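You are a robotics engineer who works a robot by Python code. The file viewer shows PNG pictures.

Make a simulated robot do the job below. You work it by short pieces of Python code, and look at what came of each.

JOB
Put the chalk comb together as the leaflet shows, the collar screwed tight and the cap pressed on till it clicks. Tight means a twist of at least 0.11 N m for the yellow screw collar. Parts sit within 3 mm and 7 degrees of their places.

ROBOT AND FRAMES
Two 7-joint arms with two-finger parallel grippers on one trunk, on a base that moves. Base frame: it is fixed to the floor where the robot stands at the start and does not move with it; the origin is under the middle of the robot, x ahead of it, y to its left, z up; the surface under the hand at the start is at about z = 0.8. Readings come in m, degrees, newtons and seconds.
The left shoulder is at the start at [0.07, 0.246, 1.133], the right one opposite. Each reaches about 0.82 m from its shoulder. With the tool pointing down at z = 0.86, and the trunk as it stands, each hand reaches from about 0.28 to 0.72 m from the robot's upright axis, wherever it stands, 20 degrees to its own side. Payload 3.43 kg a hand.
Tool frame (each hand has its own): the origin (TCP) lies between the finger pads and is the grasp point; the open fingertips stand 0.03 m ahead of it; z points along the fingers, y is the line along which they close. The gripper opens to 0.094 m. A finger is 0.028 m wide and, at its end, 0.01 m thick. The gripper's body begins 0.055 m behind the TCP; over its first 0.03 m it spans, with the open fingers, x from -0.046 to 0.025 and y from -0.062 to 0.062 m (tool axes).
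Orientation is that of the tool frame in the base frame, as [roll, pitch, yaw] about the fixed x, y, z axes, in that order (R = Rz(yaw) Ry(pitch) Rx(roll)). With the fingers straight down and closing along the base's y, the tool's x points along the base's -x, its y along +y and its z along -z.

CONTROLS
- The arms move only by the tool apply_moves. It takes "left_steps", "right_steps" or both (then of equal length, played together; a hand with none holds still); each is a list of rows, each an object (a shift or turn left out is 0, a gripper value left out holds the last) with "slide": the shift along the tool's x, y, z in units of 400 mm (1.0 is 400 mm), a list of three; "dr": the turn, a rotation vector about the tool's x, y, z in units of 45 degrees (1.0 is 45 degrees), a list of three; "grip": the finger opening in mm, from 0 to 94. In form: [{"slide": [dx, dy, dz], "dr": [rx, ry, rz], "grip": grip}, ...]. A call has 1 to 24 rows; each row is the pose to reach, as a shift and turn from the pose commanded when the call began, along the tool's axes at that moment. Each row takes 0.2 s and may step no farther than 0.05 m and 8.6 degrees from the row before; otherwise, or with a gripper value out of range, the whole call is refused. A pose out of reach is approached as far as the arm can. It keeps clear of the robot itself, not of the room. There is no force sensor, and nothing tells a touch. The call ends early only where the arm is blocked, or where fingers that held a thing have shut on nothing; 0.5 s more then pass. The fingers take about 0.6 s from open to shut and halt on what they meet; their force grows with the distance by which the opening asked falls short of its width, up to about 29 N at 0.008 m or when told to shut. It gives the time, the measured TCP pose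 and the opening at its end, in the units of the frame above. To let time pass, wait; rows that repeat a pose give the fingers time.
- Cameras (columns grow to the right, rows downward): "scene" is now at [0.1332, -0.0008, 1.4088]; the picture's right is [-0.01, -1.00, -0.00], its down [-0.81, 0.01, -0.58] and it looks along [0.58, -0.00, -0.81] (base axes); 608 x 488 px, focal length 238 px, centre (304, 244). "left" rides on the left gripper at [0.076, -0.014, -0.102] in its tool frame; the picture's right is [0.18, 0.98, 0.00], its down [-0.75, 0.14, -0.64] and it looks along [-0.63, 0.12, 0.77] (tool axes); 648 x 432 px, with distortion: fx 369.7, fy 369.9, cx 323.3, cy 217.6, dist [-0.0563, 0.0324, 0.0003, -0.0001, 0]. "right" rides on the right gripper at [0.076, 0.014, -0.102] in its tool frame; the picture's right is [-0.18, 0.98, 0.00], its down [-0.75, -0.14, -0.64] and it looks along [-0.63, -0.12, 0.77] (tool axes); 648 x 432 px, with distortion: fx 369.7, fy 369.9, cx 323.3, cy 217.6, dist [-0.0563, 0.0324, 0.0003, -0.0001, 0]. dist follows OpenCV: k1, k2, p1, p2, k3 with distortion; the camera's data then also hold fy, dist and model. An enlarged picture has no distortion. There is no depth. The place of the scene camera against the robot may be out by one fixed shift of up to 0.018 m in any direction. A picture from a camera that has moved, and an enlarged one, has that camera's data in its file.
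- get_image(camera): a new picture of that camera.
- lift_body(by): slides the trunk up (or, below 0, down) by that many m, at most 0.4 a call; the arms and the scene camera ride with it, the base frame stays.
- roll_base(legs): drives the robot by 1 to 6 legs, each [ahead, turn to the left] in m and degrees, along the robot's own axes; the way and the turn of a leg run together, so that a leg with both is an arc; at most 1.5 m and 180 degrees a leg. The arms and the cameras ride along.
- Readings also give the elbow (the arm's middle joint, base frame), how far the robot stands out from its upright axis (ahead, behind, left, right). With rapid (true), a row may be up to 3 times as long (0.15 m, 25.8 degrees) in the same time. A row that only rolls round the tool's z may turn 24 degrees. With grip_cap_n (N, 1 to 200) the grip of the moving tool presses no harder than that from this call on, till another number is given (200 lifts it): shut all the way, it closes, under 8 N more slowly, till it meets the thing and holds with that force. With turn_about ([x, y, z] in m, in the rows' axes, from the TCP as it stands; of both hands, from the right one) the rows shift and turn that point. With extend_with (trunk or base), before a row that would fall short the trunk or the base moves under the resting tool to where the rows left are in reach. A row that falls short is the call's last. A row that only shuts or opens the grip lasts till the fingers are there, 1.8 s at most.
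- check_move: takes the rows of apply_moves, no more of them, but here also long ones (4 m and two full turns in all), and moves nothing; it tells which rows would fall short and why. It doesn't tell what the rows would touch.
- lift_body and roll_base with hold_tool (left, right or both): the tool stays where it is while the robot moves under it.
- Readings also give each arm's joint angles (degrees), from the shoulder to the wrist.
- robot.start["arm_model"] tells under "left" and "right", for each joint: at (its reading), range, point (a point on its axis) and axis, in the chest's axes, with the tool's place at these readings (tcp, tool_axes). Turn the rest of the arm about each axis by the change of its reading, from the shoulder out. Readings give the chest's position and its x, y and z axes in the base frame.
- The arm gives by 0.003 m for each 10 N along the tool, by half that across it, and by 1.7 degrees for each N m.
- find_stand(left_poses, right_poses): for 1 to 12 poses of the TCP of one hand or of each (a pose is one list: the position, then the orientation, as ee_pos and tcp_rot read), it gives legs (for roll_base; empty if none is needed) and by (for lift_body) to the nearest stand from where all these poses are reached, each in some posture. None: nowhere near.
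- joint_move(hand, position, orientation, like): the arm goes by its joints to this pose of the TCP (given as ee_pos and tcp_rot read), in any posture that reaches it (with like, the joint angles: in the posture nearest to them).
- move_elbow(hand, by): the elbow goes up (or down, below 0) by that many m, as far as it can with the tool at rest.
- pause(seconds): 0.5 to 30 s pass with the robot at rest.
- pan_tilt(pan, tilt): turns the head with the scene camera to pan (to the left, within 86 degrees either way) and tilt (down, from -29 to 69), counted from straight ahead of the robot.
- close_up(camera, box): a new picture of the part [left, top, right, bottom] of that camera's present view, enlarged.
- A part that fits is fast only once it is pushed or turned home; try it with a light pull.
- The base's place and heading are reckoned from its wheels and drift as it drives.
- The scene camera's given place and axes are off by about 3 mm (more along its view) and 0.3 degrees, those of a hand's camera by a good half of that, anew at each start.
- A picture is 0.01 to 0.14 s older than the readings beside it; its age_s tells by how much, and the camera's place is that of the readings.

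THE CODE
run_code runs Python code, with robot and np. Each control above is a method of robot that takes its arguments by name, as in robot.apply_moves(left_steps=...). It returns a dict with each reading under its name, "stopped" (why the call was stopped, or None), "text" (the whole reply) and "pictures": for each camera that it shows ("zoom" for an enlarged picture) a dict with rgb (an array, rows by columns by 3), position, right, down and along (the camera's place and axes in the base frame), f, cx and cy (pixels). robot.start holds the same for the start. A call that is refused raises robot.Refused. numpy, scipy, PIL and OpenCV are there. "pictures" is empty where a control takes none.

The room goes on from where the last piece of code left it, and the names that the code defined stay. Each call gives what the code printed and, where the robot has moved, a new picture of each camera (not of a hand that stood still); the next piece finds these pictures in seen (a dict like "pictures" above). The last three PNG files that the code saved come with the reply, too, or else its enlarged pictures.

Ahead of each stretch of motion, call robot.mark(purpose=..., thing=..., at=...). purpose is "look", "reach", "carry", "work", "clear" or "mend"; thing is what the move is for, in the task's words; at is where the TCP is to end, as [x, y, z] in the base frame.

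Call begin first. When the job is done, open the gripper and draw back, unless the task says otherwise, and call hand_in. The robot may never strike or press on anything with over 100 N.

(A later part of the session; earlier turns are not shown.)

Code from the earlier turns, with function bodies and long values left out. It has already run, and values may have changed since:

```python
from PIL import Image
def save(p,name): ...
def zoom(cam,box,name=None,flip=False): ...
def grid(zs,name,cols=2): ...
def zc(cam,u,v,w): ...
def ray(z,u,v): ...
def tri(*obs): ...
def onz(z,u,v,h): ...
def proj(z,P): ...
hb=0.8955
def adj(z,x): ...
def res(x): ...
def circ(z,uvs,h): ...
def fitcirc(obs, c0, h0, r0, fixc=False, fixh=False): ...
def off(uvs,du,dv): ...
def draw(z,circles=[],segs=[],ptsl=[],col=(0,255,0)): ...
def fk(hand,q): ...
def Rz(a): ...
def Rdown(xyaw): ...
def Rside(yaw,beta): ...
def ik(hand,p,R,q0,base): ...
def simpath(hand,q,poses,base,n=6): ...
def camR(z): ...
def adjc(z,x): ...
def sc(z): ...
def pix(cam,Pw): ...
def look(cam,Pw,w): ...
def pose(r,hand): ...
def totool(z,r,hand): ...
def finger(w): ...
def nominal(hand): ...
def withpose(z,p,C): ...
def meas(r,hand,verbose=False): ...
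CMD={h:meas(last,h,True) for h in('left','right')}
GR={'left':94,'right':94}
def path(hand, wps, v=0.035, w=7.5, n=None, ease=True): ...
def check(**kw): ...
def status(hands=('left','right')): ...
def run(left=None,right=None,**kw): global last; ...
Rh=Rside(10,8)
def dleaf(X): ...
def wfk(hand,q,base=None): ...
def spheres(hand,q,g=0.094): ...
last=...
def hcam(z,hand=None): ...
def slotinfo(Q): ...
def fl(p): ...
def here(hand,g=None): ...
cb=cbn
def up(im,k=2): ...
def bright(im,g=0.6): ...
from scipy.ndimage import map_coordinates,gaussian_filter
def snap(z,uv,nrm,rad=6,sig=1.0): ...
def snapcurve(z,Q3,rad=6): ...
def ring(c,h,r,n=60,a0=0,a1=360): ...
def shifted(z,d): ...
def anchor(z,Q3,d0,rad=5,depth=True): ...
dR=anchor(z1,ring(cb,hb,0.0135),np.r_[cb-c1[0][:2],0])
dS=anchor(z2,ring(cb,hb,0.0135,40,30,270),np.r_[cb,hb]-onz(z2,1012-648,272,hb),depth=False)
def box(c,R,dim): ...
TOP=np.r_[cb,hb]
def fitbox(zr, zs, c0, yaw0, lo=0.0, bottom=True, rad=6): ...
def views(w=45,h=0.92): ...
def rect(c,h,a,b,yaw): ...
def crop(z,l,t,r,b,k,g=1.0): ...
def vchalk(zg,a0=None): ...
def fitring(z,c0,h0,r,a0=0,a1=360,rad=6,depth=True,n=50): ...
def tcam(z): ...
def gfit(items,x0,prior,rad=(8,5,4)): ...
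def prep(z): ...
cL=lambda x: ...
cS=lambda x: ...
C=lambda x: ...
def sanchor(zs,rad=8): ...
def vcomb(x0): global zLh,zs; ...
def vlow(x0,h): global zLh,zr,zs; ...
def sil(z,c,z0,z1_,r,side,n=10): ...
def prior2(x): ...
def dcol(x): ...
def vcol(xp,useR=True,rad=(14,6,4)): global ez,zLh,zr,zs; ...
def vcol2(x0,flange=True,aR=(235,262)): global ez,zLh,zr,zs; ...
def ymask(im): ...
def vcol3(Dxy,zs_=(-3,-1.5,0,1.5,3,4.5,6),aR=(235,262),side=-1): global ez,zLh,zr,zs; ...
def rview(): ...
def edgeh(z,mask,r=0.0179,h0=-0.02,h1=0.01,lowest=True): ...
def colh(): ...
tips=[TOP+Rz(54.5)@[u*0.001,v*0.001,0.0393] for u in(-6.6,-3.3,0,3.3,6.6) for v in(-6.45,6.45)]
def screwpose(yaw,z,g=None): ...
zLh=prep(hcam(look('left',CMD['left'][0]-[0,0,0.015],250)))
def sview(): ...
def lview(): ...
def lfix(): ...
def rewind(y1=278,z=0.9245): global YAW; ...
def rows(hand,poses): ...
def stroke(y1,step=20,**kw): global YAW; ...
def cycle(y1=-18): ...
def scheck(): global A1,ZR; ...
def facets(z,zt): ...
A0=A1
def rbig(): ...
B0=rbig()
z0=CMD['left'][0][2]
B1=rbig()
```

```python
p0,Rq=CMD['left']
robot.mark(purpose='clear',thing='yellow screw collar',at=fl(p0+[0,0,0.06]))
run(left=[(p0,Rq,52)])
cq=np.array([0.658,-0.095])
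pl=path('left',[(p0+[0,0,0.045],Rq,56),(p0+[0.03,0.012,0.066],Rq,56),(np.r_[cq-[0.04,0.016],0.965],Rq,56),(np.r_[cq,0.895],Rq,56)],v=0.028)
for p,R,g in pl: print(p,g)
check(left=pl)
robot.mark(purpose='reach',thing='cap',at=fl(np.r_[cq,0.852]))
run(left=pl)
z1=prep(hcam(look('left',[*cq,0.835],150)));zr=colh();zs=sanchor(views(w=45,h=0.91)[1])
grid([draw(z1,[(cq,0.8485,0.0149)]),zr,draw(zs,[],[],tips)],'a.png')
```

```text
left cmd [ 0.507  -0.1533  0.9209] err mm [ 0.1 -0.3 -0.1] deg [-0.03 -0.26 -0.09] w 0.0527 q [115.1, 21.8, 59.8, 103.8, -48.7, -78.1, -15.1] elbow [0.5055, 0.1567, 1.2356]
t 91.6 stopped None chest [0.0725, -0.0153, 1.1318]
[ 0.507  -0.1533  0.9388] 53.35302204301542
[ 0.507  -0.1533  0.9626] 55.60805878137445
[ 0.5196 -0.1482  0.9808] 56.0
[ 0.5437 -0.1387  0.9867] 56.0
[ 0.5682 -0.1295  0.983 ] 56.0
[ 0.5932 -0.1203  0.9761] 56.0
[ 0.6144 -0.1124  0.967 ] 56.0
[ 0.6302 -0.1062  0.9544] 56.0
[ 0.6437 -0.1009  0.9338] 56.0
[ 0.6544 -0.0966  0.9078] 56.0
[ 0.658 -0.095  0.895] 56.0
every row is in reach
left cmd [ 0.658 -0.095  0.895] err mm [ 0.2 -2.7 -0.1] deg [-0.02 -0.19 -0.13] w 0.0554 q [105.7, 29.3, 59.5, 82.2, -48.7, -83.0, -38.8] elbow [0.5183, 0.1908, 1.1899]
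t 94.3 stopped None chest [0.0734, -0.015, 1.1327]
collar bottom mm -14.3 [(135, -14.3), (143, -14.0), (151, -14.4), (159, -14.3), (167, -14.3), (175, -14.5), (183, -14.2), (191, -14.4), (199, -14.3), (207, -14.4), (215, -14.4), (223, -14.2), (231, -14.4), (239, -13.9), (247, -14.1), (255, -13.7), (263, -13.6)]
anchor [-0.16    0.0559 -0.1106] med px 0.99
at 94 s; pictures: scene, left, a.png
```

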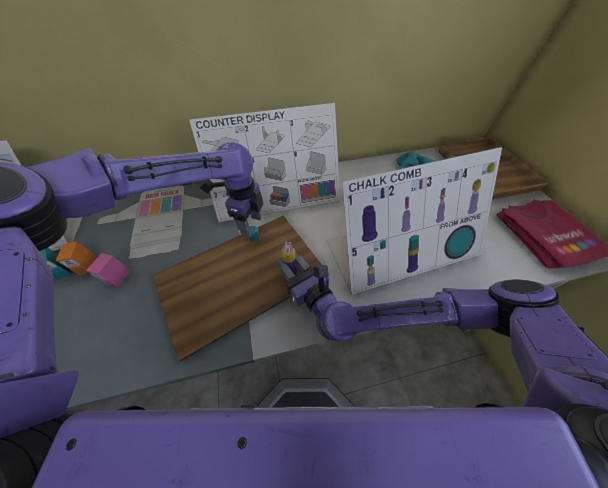

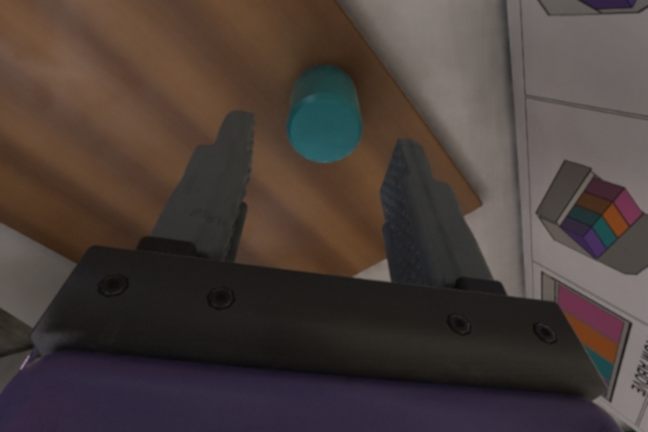

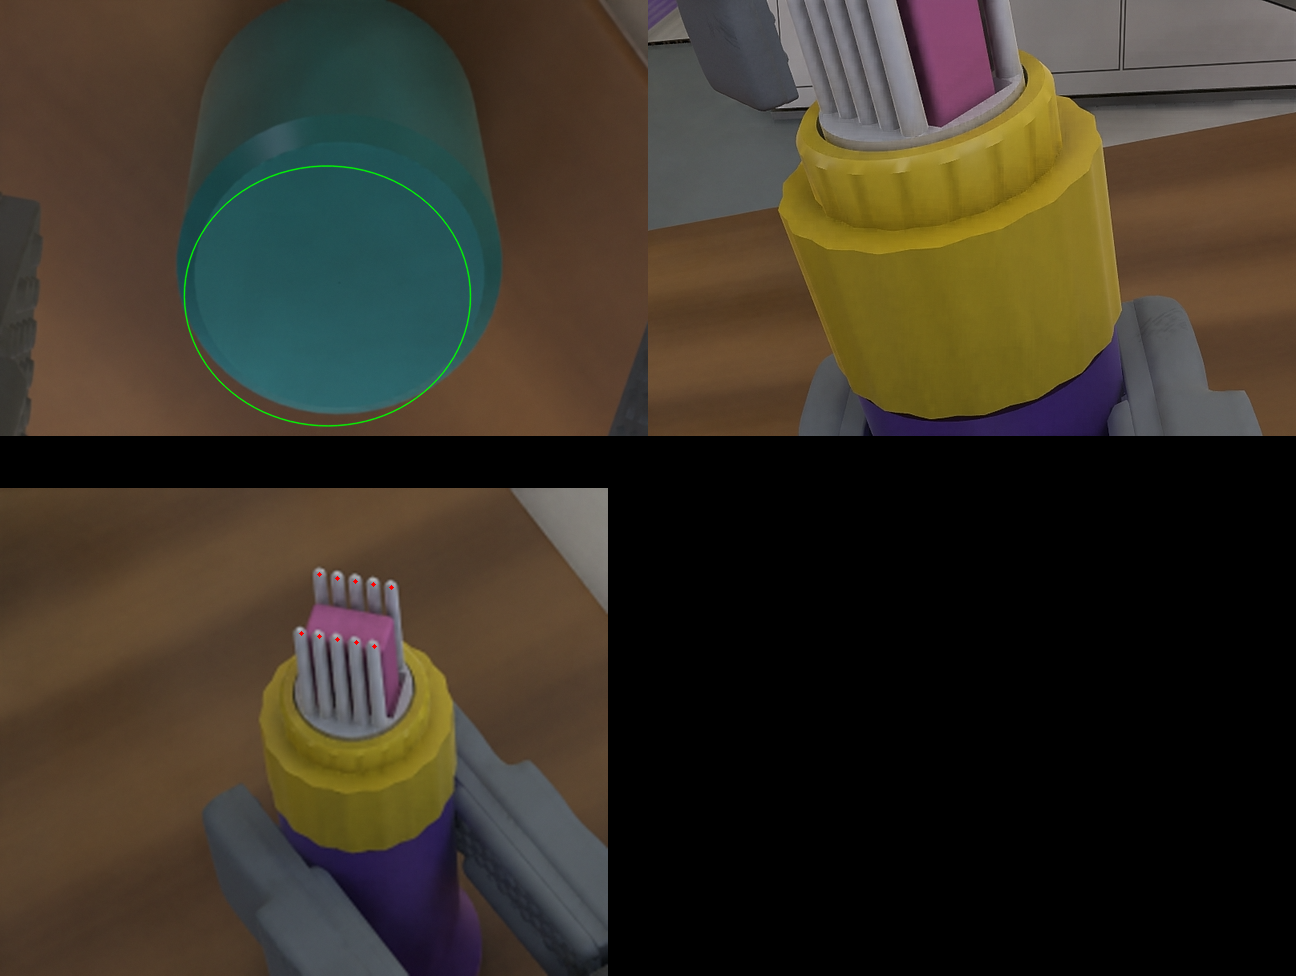

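```python
ZFREE=zr
c_=circ(z1,[(194,273),(485,272),(338,142),(340,408)],0.8485);print(c_)
pq=np.r_[c_[0][:2],0.851]
assert np.linalg.norm(pq[:2]-cq)<0.006
pq[:2]+= [0,-0.0008]
run(left=path('left',[(pq+[0,0,0.022],Rq,52),(pq,Rq,44)],v=0.016))
z1=prep(hcam(look('left',[*pq[:2],0.833],220)))
save({'rgb':draw(z1,[(pq[:2],0.8485,0.015),(pq[:2],0.8095,0.0167)])},'a.png')
```

```text
(array([ 0.6603, -0.0937,  0.015 ]), np.float64(2.2231586935856848e-05))
left cmd [ 0.6603 -0.0945  0.851 ] err mm [ 0.4 -0.   0. ] deg [-0.01 -0.15 -0.07] w 0.0439 q [100.4, 28.4, 59.2, 79.8, -53.2, -78.8, -40.6] elbow [0.5237, 0.1849, 1.1659]
t 95.6 stopped None chest [0.0735, -0.0157, 1.1335]
at 96 s; pictures: scene, left, a.png
```

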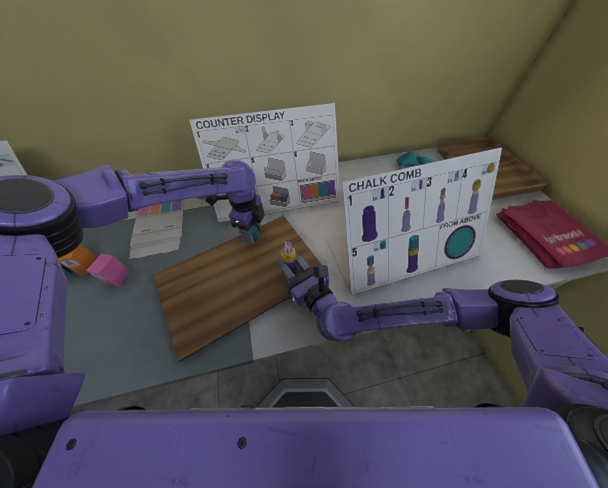

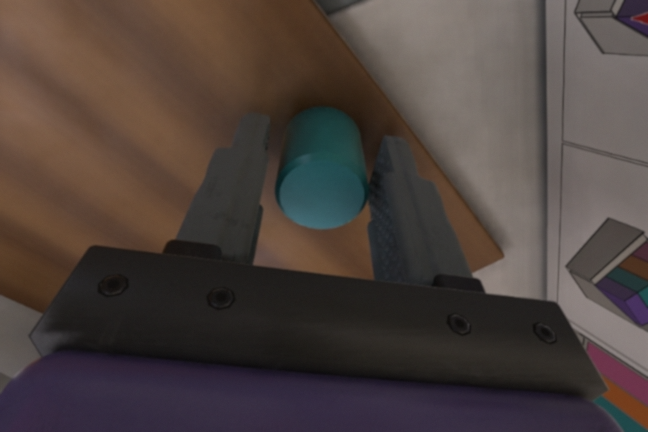

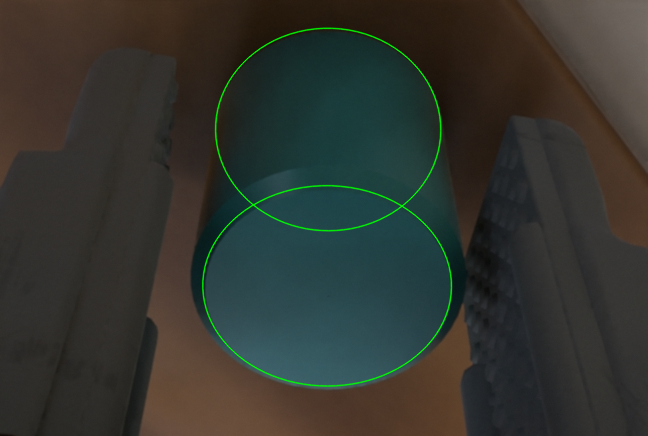

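```python
run(left=[here('left',0)],grip_cap_n=28)
assert 0.030<last['left_gripper_width']<0.036
ZC0=lfix()
pa=np.r_[0.5076,-0.1528,0.984]
pl=path('left',[(pq+[-0.004,-0.002,0.04],Rq),(np.r_[pa[:2]+[0.045,0.018],0.995],Rq),(pa+[0.004,0.0015,0.007],Rq),(pa,Rq)],v=0.026)
check(left=pl)
robot.mark(purpose='carry',thing='cap',at=fl(np.r_[pa[:2],0.943]))
run(left=pl)
CT=np.array([0,0,0.0415])
def capviews():
    global zLh,zs,zr
    zLh=prep(hcam(look('left',CMD['left'][0]-[0,0,0.05],270)));zr=prep(shifted(hcam(zoom('right',[180,0,420,161]),'right'),dR))
    zs=prep(shifted(look('scene',[*cb,0.925],50),dS))
    zs=shifted(zs,anchor(zs,ring(cb,hb-0.0143,0.0179,24,120,250),[0,0,0],depth=False,rad=8))
def dcap(x):
    cs=[(cb,hb-0.0143,0.0179),(cb,hb+0.0132,0.013),(C(x),C(x)[2],0.0167),(C(x),C(x)[2]+0.039,0.015)]
    Image.fromarray(np.hstack([draw(crop(cL(x),180,0,470,436,2,0.7),cs),draw(crop(zs,220,0,490,436,2,0.7),cs),draw(crop(zr,100,0,540,436,2,0.7),cs)])).save('a.png')
capviews()
D0=np.array([5.4,-1.5,-0.5]);x=np.r_[D0,(CMD['left'][0]+D0/1000+Rq@CT-TOP)*1000];print(x);dcap(x)
```

```text
left cmd [ 0.6603 -0.0945  0.851 ] err mm [ 0.5  0.  -0.2] deg [-0.02 -0.16 -0.07] w 0.0329 q [100.3, 28.4, 59.2, 79.8, -53.2, -78.7, -40.6] elbow [0.5237, 0.1849, 1.1659]
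t 96.1 stopped None chest [0.0733, -0.0157, 1.1335]
every row is in reach
left cmd [ 0.5076 -0.1528  0.984 ] err mm [ 0.2 -1.1  0.2] deg [ 0.03 -0.22 -0.06] w 0.0329 q [121.4, 23.0, 63.0, 103.1, -39.2, -85.4, -15.1] elbow [0.4902, 0.1688, 1.2639]
t 98.8 stopped None chest [0.0733, -0.0151, 1.1323]
anchor [-0.2534 -0.2012 -0.109 ] med px 0.55
[ 5.4 -1.5 -0.5  0.  -0.3 46.5]
at 99 s; pictures: scene, left, a.png
```

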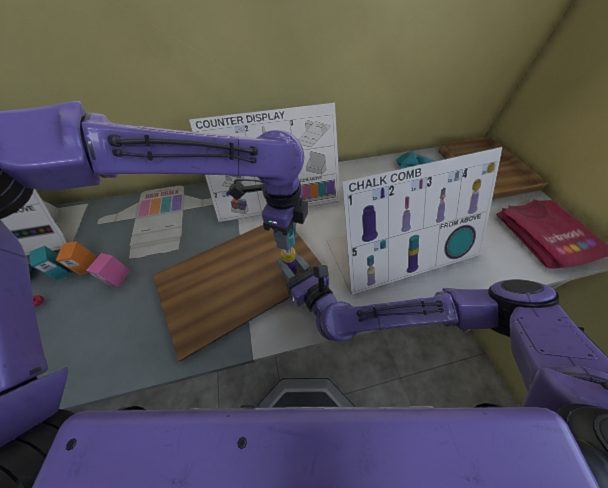

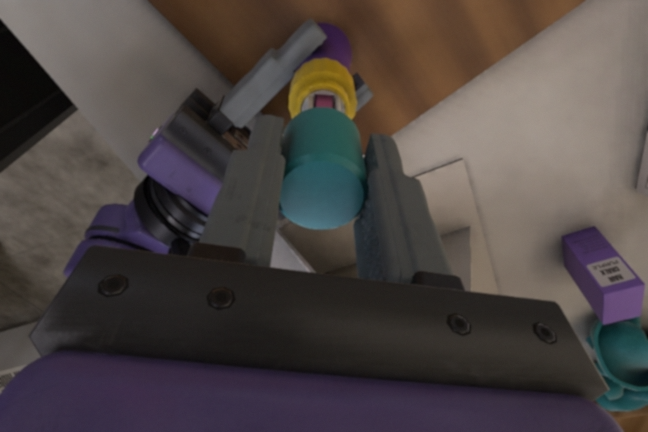

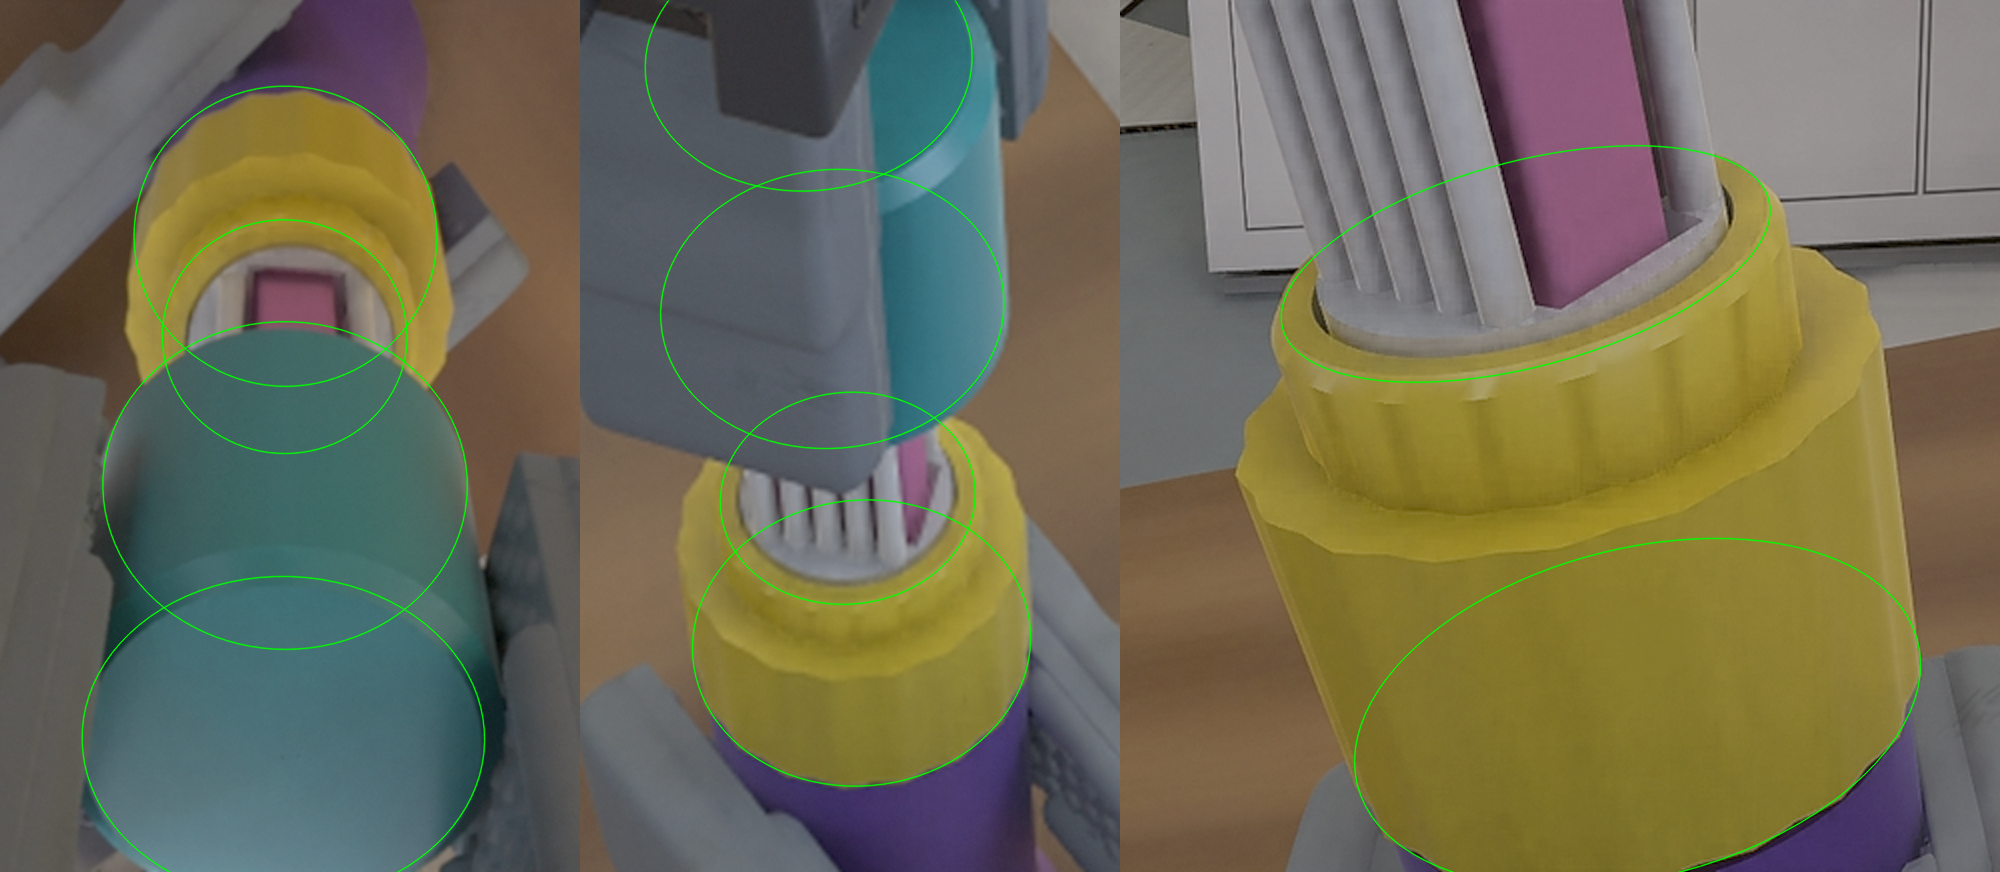

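```python
t=CMD['left'][0][:2]+[0,0.0002]
run(left=[(np.r_[t,z],Rq,None) for z in(0.980,0.973,0.966,0.960,0.956,0.9545)])
def tmask(im):
    im=im.astype(float);return (im[...,1]>1.35*im[...,0])&(im[...,2]>1.3*im[...,0])
def vcap(D,show=True):
    capviews()
    o=edgeh(zr,tmask,r=0.0167,h0=0.002,h1=0.03);h=np.median([b for a,b in o]);print('cap bottom',h,[(a,float(b)) for a,b in o][::3])
    D0=np.r_[D[:2],h-(CMD['left'][0][2]-CT[2]-hb)*1000];c0=(CMD['left'][0]+D0/1000+Rq@(CT+[-0.0007,0,0])-TOP)*1000
    cR=lambda x:zr
    it=[(cL,lambda x:ring(cb,hb-0.0143,0.0179,30,5,110)),(cL,lambda x:ring(C(x),C(x)[2],0.0167,30,15,100)),
        (cR,lambda x:ring(C(x),C(x)[2],0.0167,30,170,262)),(cR,lambda x:sil(zr,C(x),C(x)[2]+0.001,C(x)[2]+0.006,0.0167,-1)),(cS,lambda x:sil(zs,C(x),C(x)[2]+0.008,C(x)[2]+0.02,0.0167,-1))]
    x=gfit(it,np.r_[D0,c0],lambda x:np.array([(x[5]-x[2]-(c0[2]-D0[2]))/0.7*2]),rad=(12,6,4));print(x)
    if show: dcap(x)
    return x
x=vcap([5.4,-1.2])
```

```text
left cmd [ 0.5076 -0.1526  0.9545] err mm [-0.3  0.   0.2] deg [ 0.04 -0.15 -0.08] w 0.0329 q [118.0, 23.0, 62.0, 103.8, -44.0, -82.4, -14.8] elbow [0.4991, 0.1652, 1.2517]
t 100.5 stopped None chest [0.0731, -0.015, 1.1327]
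anchor [-0.2041 -0.0358 -0.1109] med px 0.54
cap bottom 16.6 [(135, 15.3), (147, 15.8), (159, 16.2), (171, 16.2), (183, 16.4), (195, 16.6), (207, 16.7), (219, 16.9), (231, 17.1), (243, 17.5), (255, 18.6)]
med px 0.39 sd [0.28 0.54 1.71 0.15 0.04 0.07]
[ 5.6325  1.2734  2.2083 -0.8015  1.238  16.7817]
at 101 s; pictures: scene, left, a.png
```

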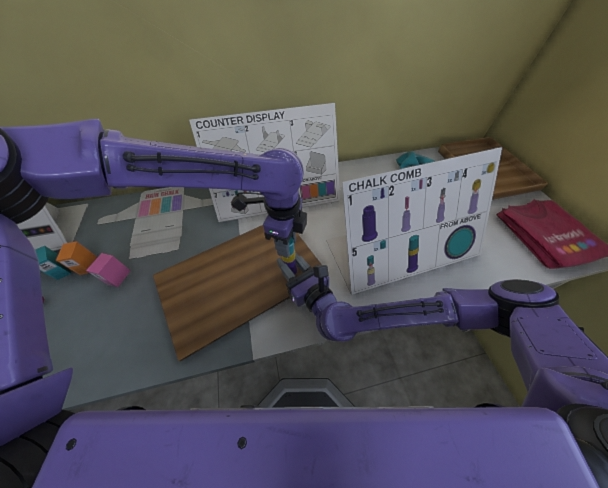

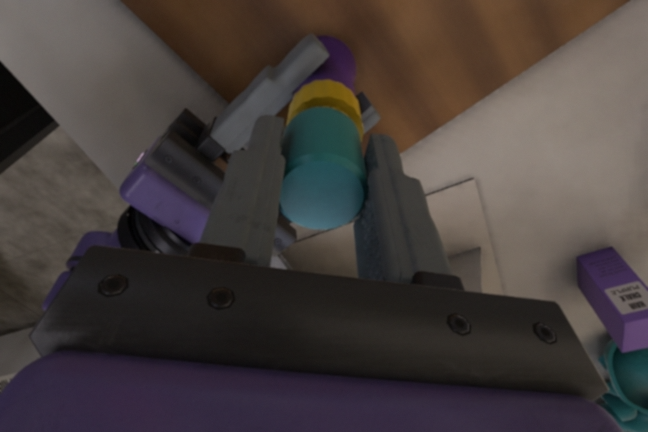

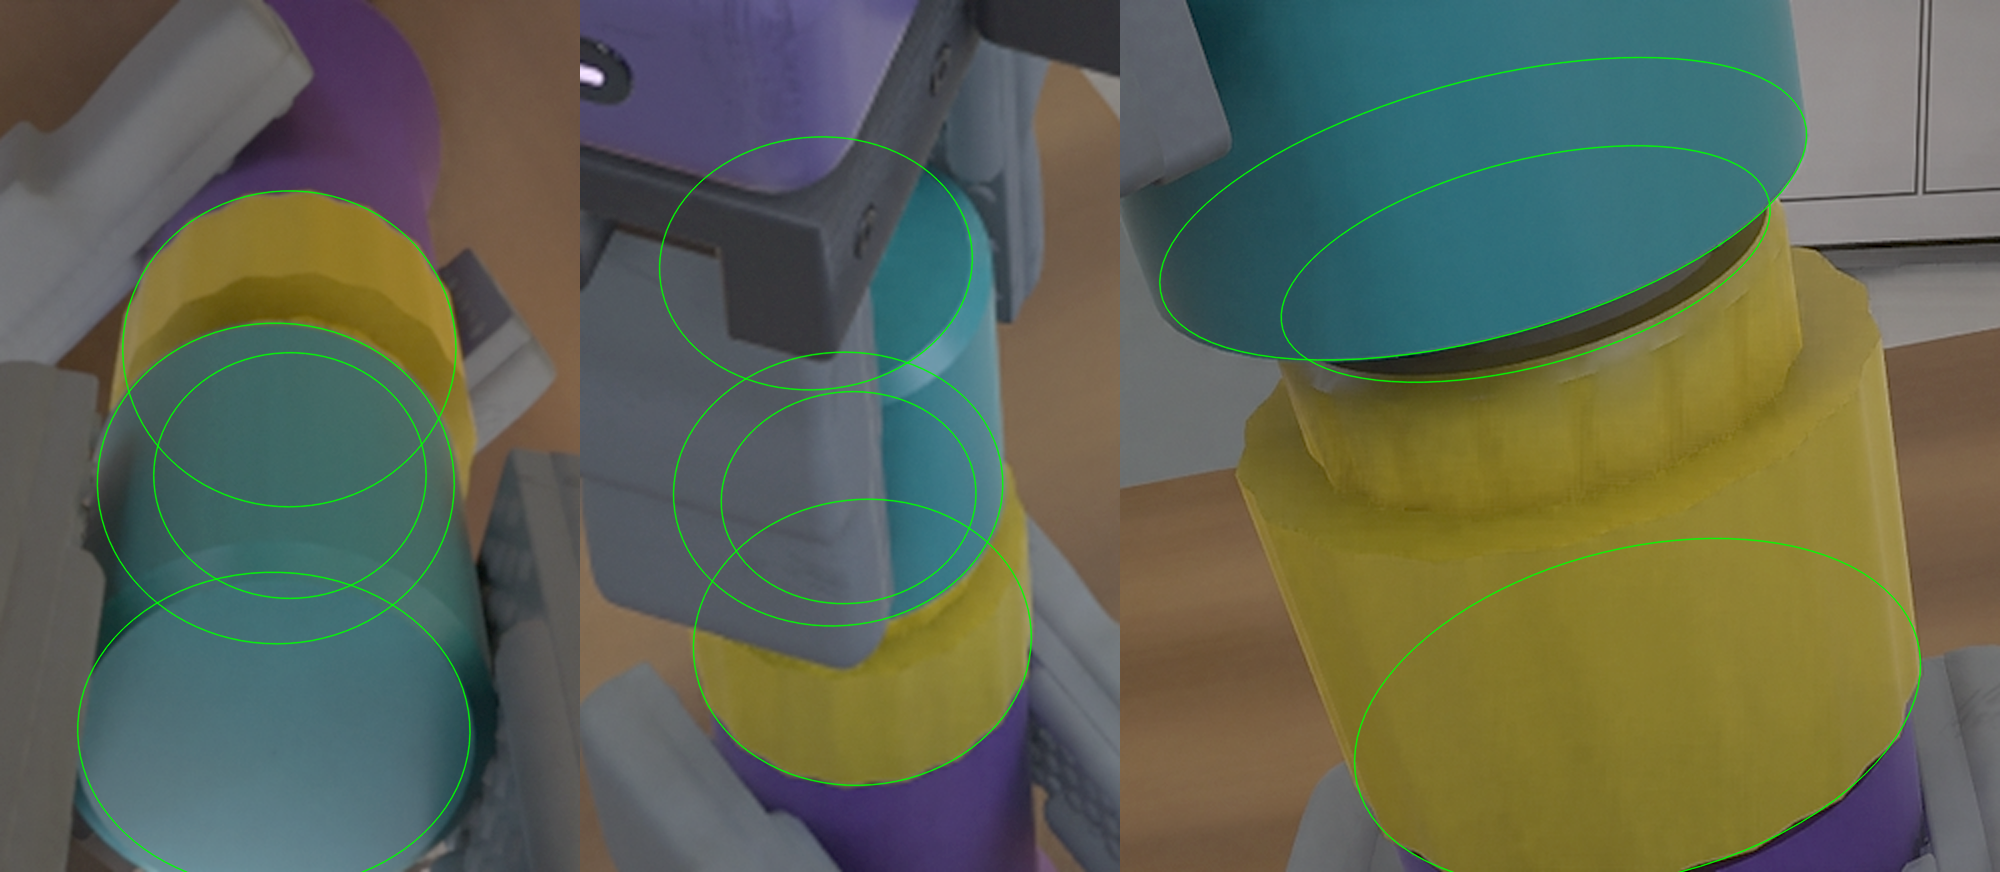

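```python
RC=0.017
def dcap(x):
    cs=[(cb,hb-0.0143,0.0179),(cb,hb+0.0057,0.0179),(C(x),C(x)[2],RC),(C(x),C(x)[2]+0.039,0.015)]
    Image.fromarray(np.hstack([draw(crop(cL(x),180,0,470,436,2,0.7),cs),draw(crop(zs,220,0,490,436,2,0.7),cs),draw(crop(zr,80,0,540,436,2,0.7),cs)])).save('a.png')
def vcap(D,show=True):
    capviews()
    o=edgeh(zr,tmask,r=RC,h0=0.002,h1=0.03);h=np.median([b for a,b in o]);print('cap bottom',h,[(a,float(b)) for a,b in o][::3])
    D0=np.r_[D[:2],h-(CMD['left'][0][2]-CT[2]-hb)*1000];c0=(CMD['left'][0]+D0/1000+Rq@(CT+[-0.001,0,0])-TOP)*1000
    cR=lambda x:zr
    it=[(cL,lambda x:ring(cb,hb-0.0143,0.0179,30,5,110)),(cL,lambda x:ring(C(x),C(x)[2],RC,30,15,100)),
        (cR,lambda x:ring(C(x),C(x)[2],RC,40,130,262)),(cR,lambda x:sil(zr,C(x),C(x)[2]+0.001,C(x)[2]+0.006,RC,-1)),(cS,lambda x:sil(zs,C(x),C(x)[2]+0.008,C(x)[2]+0.02,RC,-1))]
    x=gfit(it,np.r_[D0,c0],lambda x:np.array([(x[5]-x[2]-(c0[2]-D0[2]))/0.7*2]),rad=(14,6,4));print(x)
    if show: dcap(x)
    return x
x=vcap([5.2,0.5])
assert np.linalg.norm(x[3:5])<3
t=CMD['left'][0][:2]-0.7*x[3:5]/1000
run(left=[(np.r_[t,z],Rq,None) for z in(0.9535,0.9522)])
x=vcap(x[:2]-[0,0.5])
```

```text
anchor [-0.2053 -0.0435 -0.1101] med px 0.55
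cap bottom 16.7 [(135, 15.5), (147, 16.0), (159, 16.4), (171, 16.3), (183, 16.6), (195, 16.7), (207, 16.9), (219, 17.1), (231, 17.3), (243, 17.7)]
med px 0.26 sd [0.1  0.13 0.38 0.07 0.03 0.04]
[ 5.1144  0.6494 -0.483  -0.9194  1.4406 16.9387]
left cmd [ 0.5082 -0.1536  0.9522] err mm [ 0.9 -0.6  0.4] deg [ 0.01 -0.13 -0.09] w 0.0329 q [117.7, 22.8, 61.9, 103.4, -44.2, -82.2, -15.0] elbow [0.499, 0.1646, 1.2495]
t 101.3 stopped None chest [0.0731, -0.0152, 1.1327]
anchor [-0.2065 -0.0122 -0.1167] med px 0.51
cap bottom 15.2 [(139, 15.1), (151, 15.2), (163, 15.2), (175, 15.1), (187, 15.1), (199, 15.1), (211, 15.2), (223, 15.3), (235, 15.3), (247, 15.4), (259, 15.7)]
med px 0.25 sd [0.1  0.13 0.37 0.07 0.03 0.04]
[ 5.6639  0.6146 -0.1862  0.3385  0.4046 14.9366]
at 101 s; pictures: scene
```

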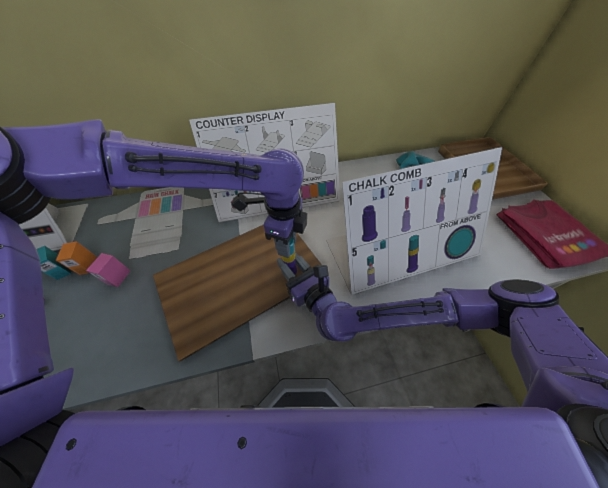

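```python
t=CMD['left'][0][:2]-0.8*x[3:5]/1000
robot.mark(purpose='work',thing='cap',at=fl(np.r_[t,0.943]))
run(left=[(np.r_[t,z],Rq,None) for z in(0.9513,0.9495,0.947,0.9445,0.9425)])
x=vcap(x[:2])
```

```text
left cmd [ 0.508  -0.1539  0.9425] err mm [-0.1 -0.1  2. ] deg [-0.01 -0.26 -0.12] w 0.0329 q [117.0, 22.4, 61.4, 103.5, -45.3, -81.1, -15.0] elbow [0.5001, 0.1606, 1.2479]
t 102.5 stopped None chest [0.073, -0.0152, 1.1327]
anchor [ 0.3527 -0.029   0.2107] med px 0.5
cap bottom 7.5 [(143, 7.8), (155, 7.6), (167, 7.5), (179, 7.5), (191, 7.5), (203, 7.5), (215, 7.4), (227, 7.5), (239, 7.5), (251, 7.5), (263, 7.6)]
med px 0.2 sd [0.1  0.13 0.38 0.07 0.03 0.04]
[ 5.3934  0.3604  2.248  -0.2422 -0.1684  7.6618]
at 103 s; pictures: scene, left
```

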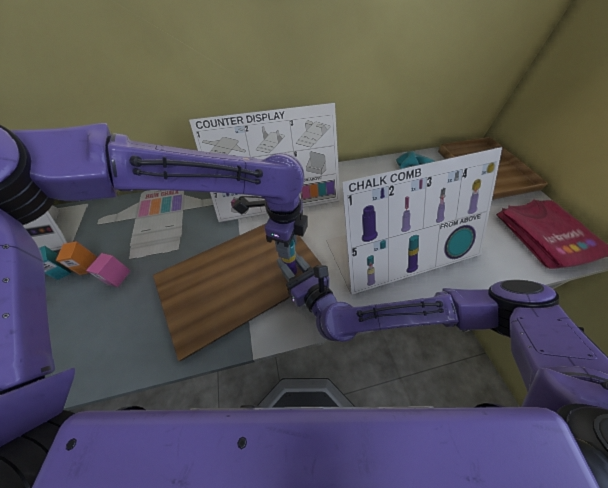

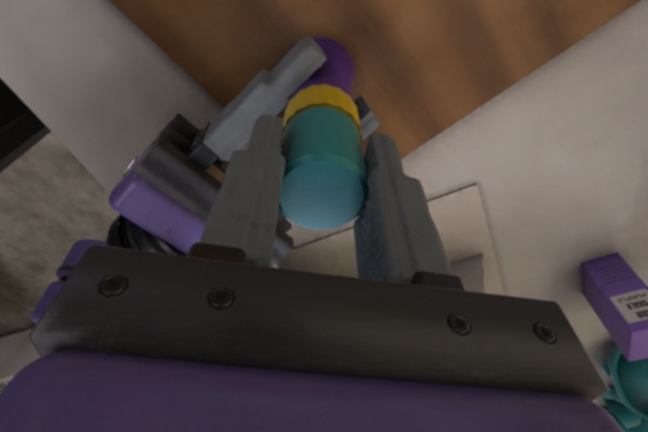

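```python
def rzoom(): return zoom('right',[230,30,380,131])
G0=rzoom();t=CMD['left'][0][:2]
run(left=[(np.r_[t,z],Rq,None) for z in(0.941,0.9395)])
x=vcap(x[:2],show=False);G1=rzoom()
grid([G0,G1],'c.png')
```

```text
left cmd [ 0.508  -0.1539  0.9395] err mm [-0.2 -0.2  4.8] deg [-0.02 -0.27 -0.12] w 0.0329 q [117.0, 22.4, 61.3, 103.4, -45.4, -81.0, -15.0] elbow [0.4998, 0.162, 1.2463]
t 103.2 stopped None chest [0.0718, -0.015, 1.134]
anchor [0.4545 0.0629 0.2529] med px 0.51
cap bottom 7.3 [(143, 7.6), (155, 7.4), (167, 7.3), (179, 7.3), (191, 7.3), (203, 7.3), (215, 7.3), (227, 7.3), (239, 7.4), (251, 7.4), (263, 7.4)]
med px 0.19 sd [0.1  0.13 0.36 0.07 0.03 0.04]
[ 5.3271  0.3341  5.0664 -0.2977 -0.1496  7.5228]
at 103 s; pictures: scene, c.png
```

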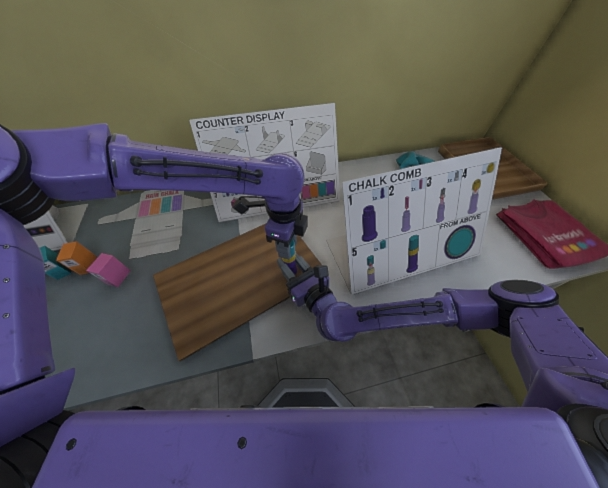

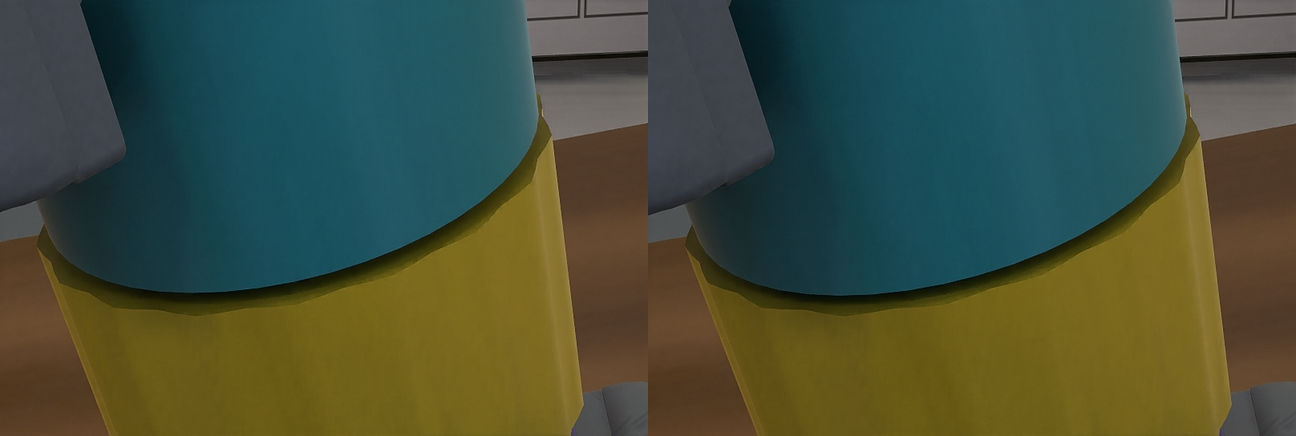

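```python
print('shoulder',gfit([(lambda h:ZFREE,lambda h:ring(cb,hb+h[0]/1000,0.0179,60,140,255))],[6.5],lambda h:h*0,rad=(6,4)))
run(left=[(np.r_[t,z],Rq,None) for z in(0.938,0.9362)])
x=vcap(x[:2],show=False);G2=rzoom()
grid([G1,G2,ZC0,lfix()],'c.png')
```

```text
med px 0.73 sd [0.02]
shoulder [6.6917]
left cmd [ 0.508  -0.1539  0.9362] err mm [ 0.1 -1.1  7.9] deg [-0.03 -0.23 -0.02] w 0.0329 q [116.9, 22.2, 61.2, 103.2, -45.4, -81.0, -15.1] elbow [0.5018, 0.1599, 1.2455]
t 103.8 stopped None chest [0.0714, -0.0147, 1.1341]
anchor [0.6934 0.148  0.3766] med px 0.51
cap bottom 6.7 [(143, 6.8), (155, 6.7), (167, 6.8), (179, 6.7), (191, 6.7), (203, 6.7), (215, 6.7), (227, 6.7), (239, 6.8), (251, 6.8), (263, 7.1)]
med px 0.88 sd [0.12 0.16 0.47 0.13 0.04 0.08]
[5.7644 0.4623 7.4324 0.1972 0.1698 6.468 ]
at 104 s; pictures: scene, c.png
```

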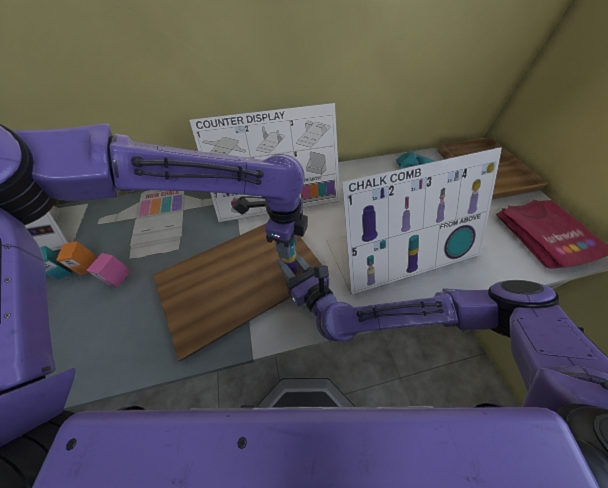

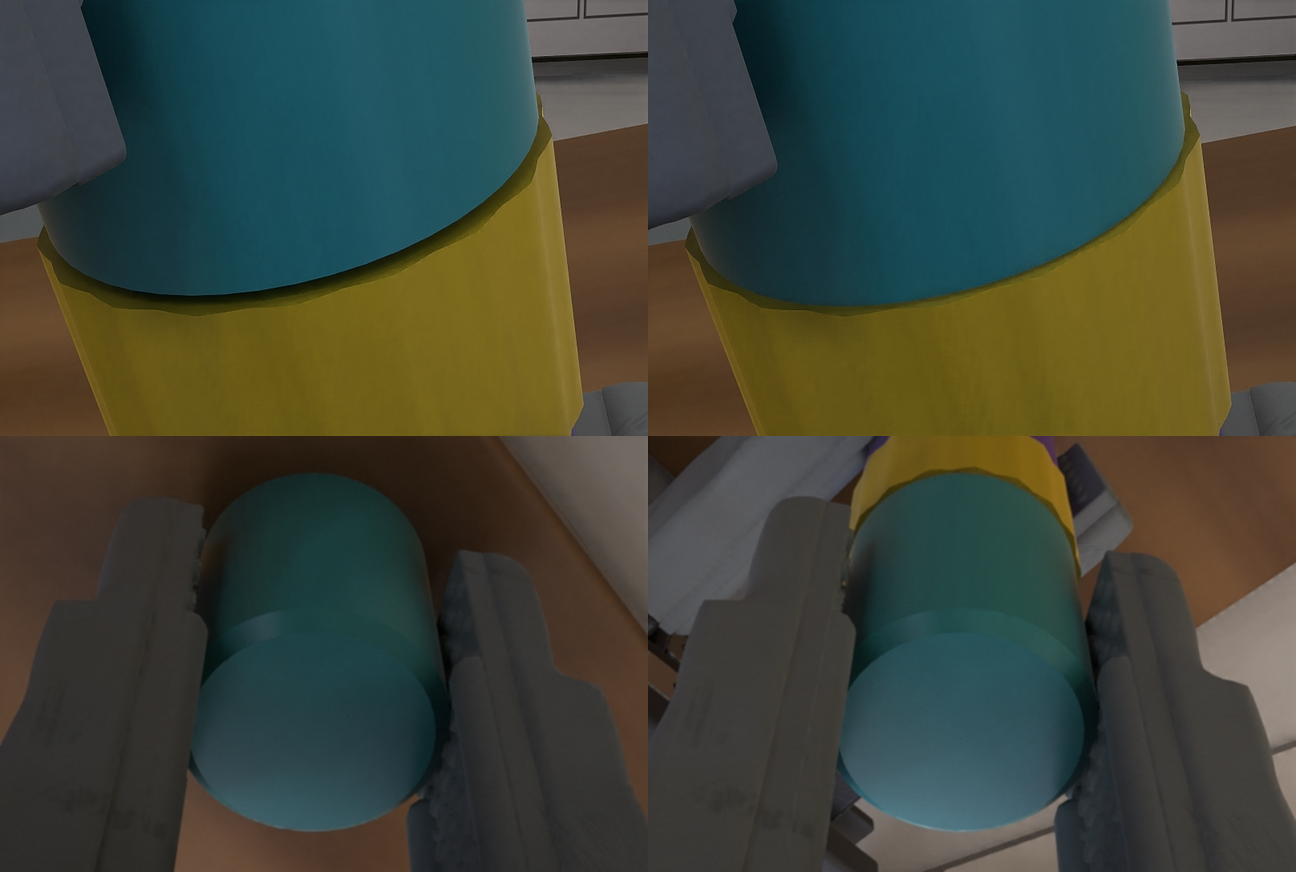

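```python
robot.mark(purpose='work',thing='cap, light pull',at=fl(np.r_[t,0.9458]))
run(left=[(np.r_[t,z],Rq,None) for z in(0.940,0.9435,0.9458)])
status(['right'])
x=vcap(x[:2],show=False);G3=rzoom()
grid([G2,G3],'c.png')
```

```text
left cmd [ 0.508  -0.1539  0.9458] err mm [ 0.8  0.1 -0.9] deg [ 0.07 -0.26 -0.1 ] w 0.0329 q [117.4, 22.3, 61.1, 103.5, -44.9, -81.1, -15.2] elbow [0.5036, 0.1596, 1.2456]
t 104.7 stopped None chest [0.0721, -0.0152, 1.1339]
right cmd [ 0.4964 -0.1569  0.8594] err mm [-1.1 -0.5  2.4] deg [ 0.08 -0.32  0.14] w 0.0324 q [55.9, 34.6, 76.0, 117.9, -59.7, 68.1, 82.5] elbow [0.175, -0.48, 0.9848]
t 104.7 stopped None chest [0.0721, -0.0152, 1.1339]
anchor [-0.5676 -0.1707 -0.2968] med px 0.54
cap bottom 6.8 [(143, 6.9), (155, 6.8), (167, 6.8), (179, 6.8), (191, 6.8), (203, 6.8), (215, 6.8), (227, 6.8), (239, 6.8), (251, 6.9), (263, 7.1)]
med px 0.65 sd [0.14 0.2  0.59 0.09 0.04 0.06]
[ 5.7335  0.4307 -2.2122  0.5321  0.2257  6.3399]
at 105 s; pictures: scene, c.png
```

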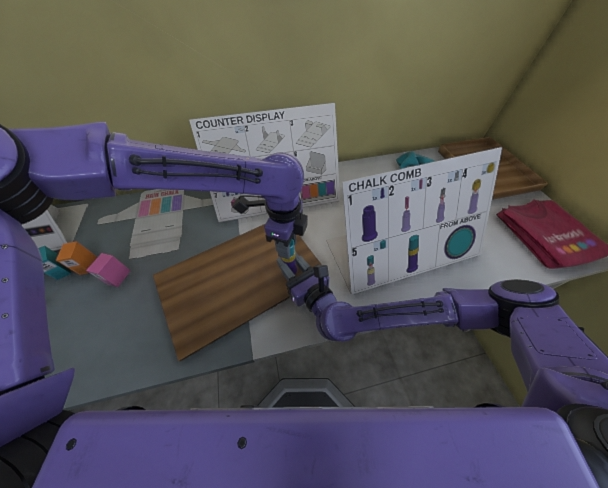

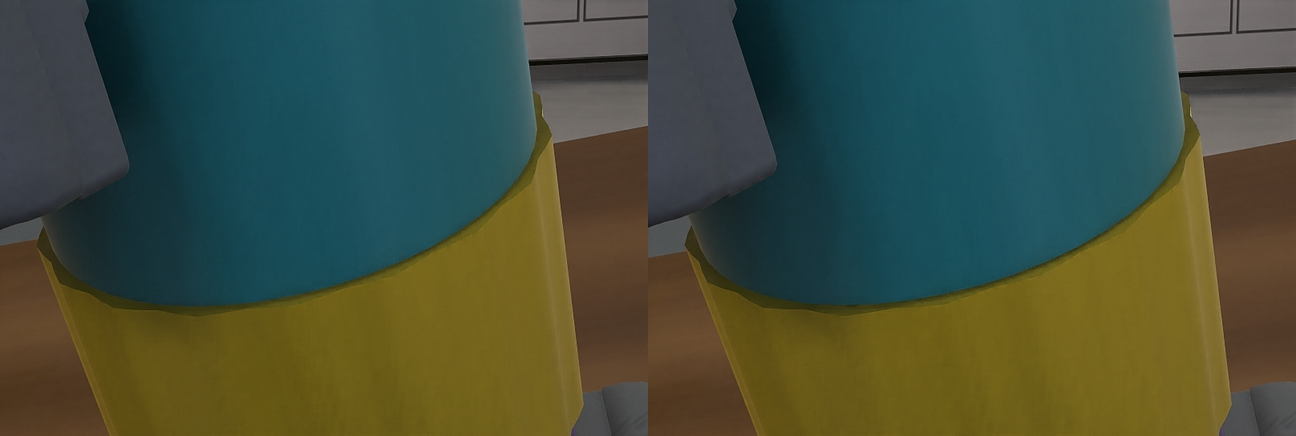

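```python
robot.mark(purpose='clear',thing='chalk comb',at=fl(np.r_[t+[0,0.06],1.06]))
run(left=[(np.r_[t,0.9432],Rq,None),(np.r_[t,0.9432],Rq,58)])
p0=CMD['left'][0];r0=CMD['right'][0]
pl=path('left',[(p0+[0,0,0.05],Rq,70),(np.r_[t+[0,0.06],1.06],Rq,80)],n=9)
GR['right']=33
pr=[(r0,Rh,52),(r0,Rh,66),(r0-0.002*Rh[:,2],Rh,70)]+[(r0-k*Rh[:,2]+[0,0,u],Rh,70) for k,u in((0.012,0.001),(0.028,0.004),(0.044,0.012),(0.058,0.022),(0.066,0.03),(0.07,0.034))]
check(left=pl,right=pr)
run(left=pl,right=pr)
f1=look('scene',[*cb,0.88],60);f2=zoom('right',[170,0,470,260])
grid([f1,f2],'c.png')
```

```text
left cmd [ 0.508  -0.1539  0.9432] err mm [ 0.4 -0.2  0. ] deg [ 0.03 -0.19 -0.02] w 0.0581 q [117.3, 22.3, 60.9, 103.5, -45.3, -80.7, -15.2] elbow [0.5036, 0.1596, 1.2456]
t 105.3 stopped None chest [0.0723, -0.0152, 1.134]
every row is in reach
left cmd [ 0.508  -0.0939  1.06  ] err mm [ 0.7  1.2 -2.1] deg [-0.05  0.1  -0.  ] w 0.0794 q [131.9, 35.1, 63.9, 110.7, -29.4, -95.5, -15.2] elbow [0.4704, 0.238, 1.2937]
right cmd [ 0.4282 -0.169   0.9031] err mm [-1.9 -0.7  1.6] deg [-0.07 -0.02  0.04] w 0.0698 q [55.3, 45.4, 74.5, 135.7, -62.2, 74.6, 74.1] elbow [0.1304, -0.5088, 1.0009]
t 107.6 stopped None chest [0.0722, -0.0152, 1.1339]
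at 108 s; pictures: scene, right, left, c.png
```

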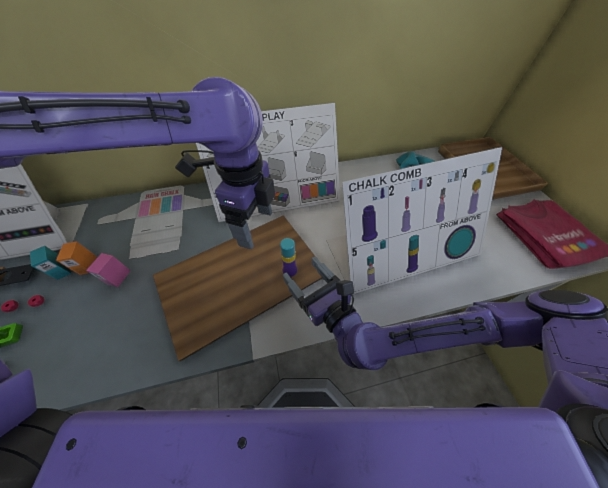

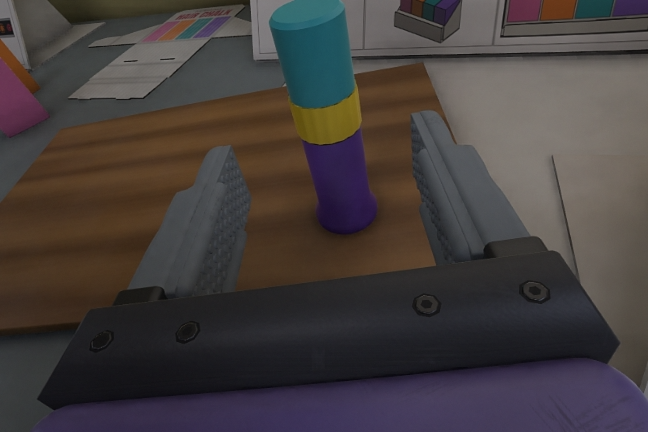

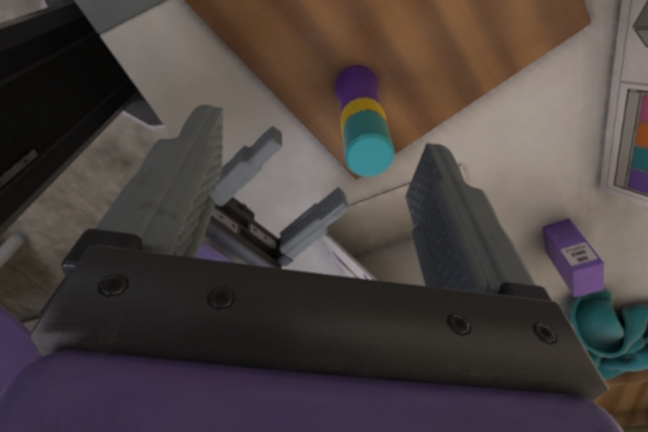

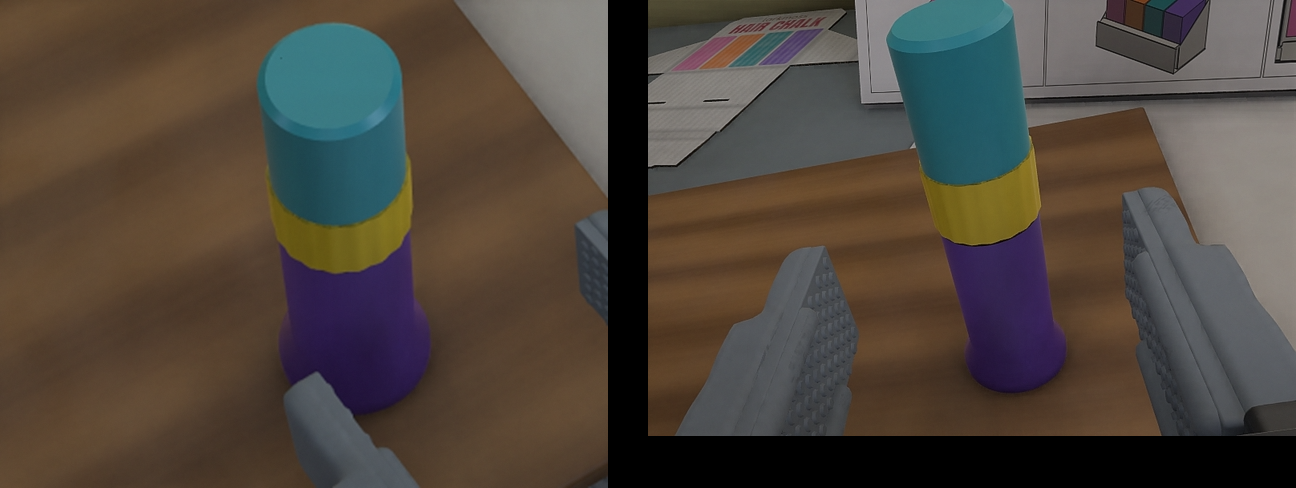

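Request:
hand_in()

```text
Handed in.
```

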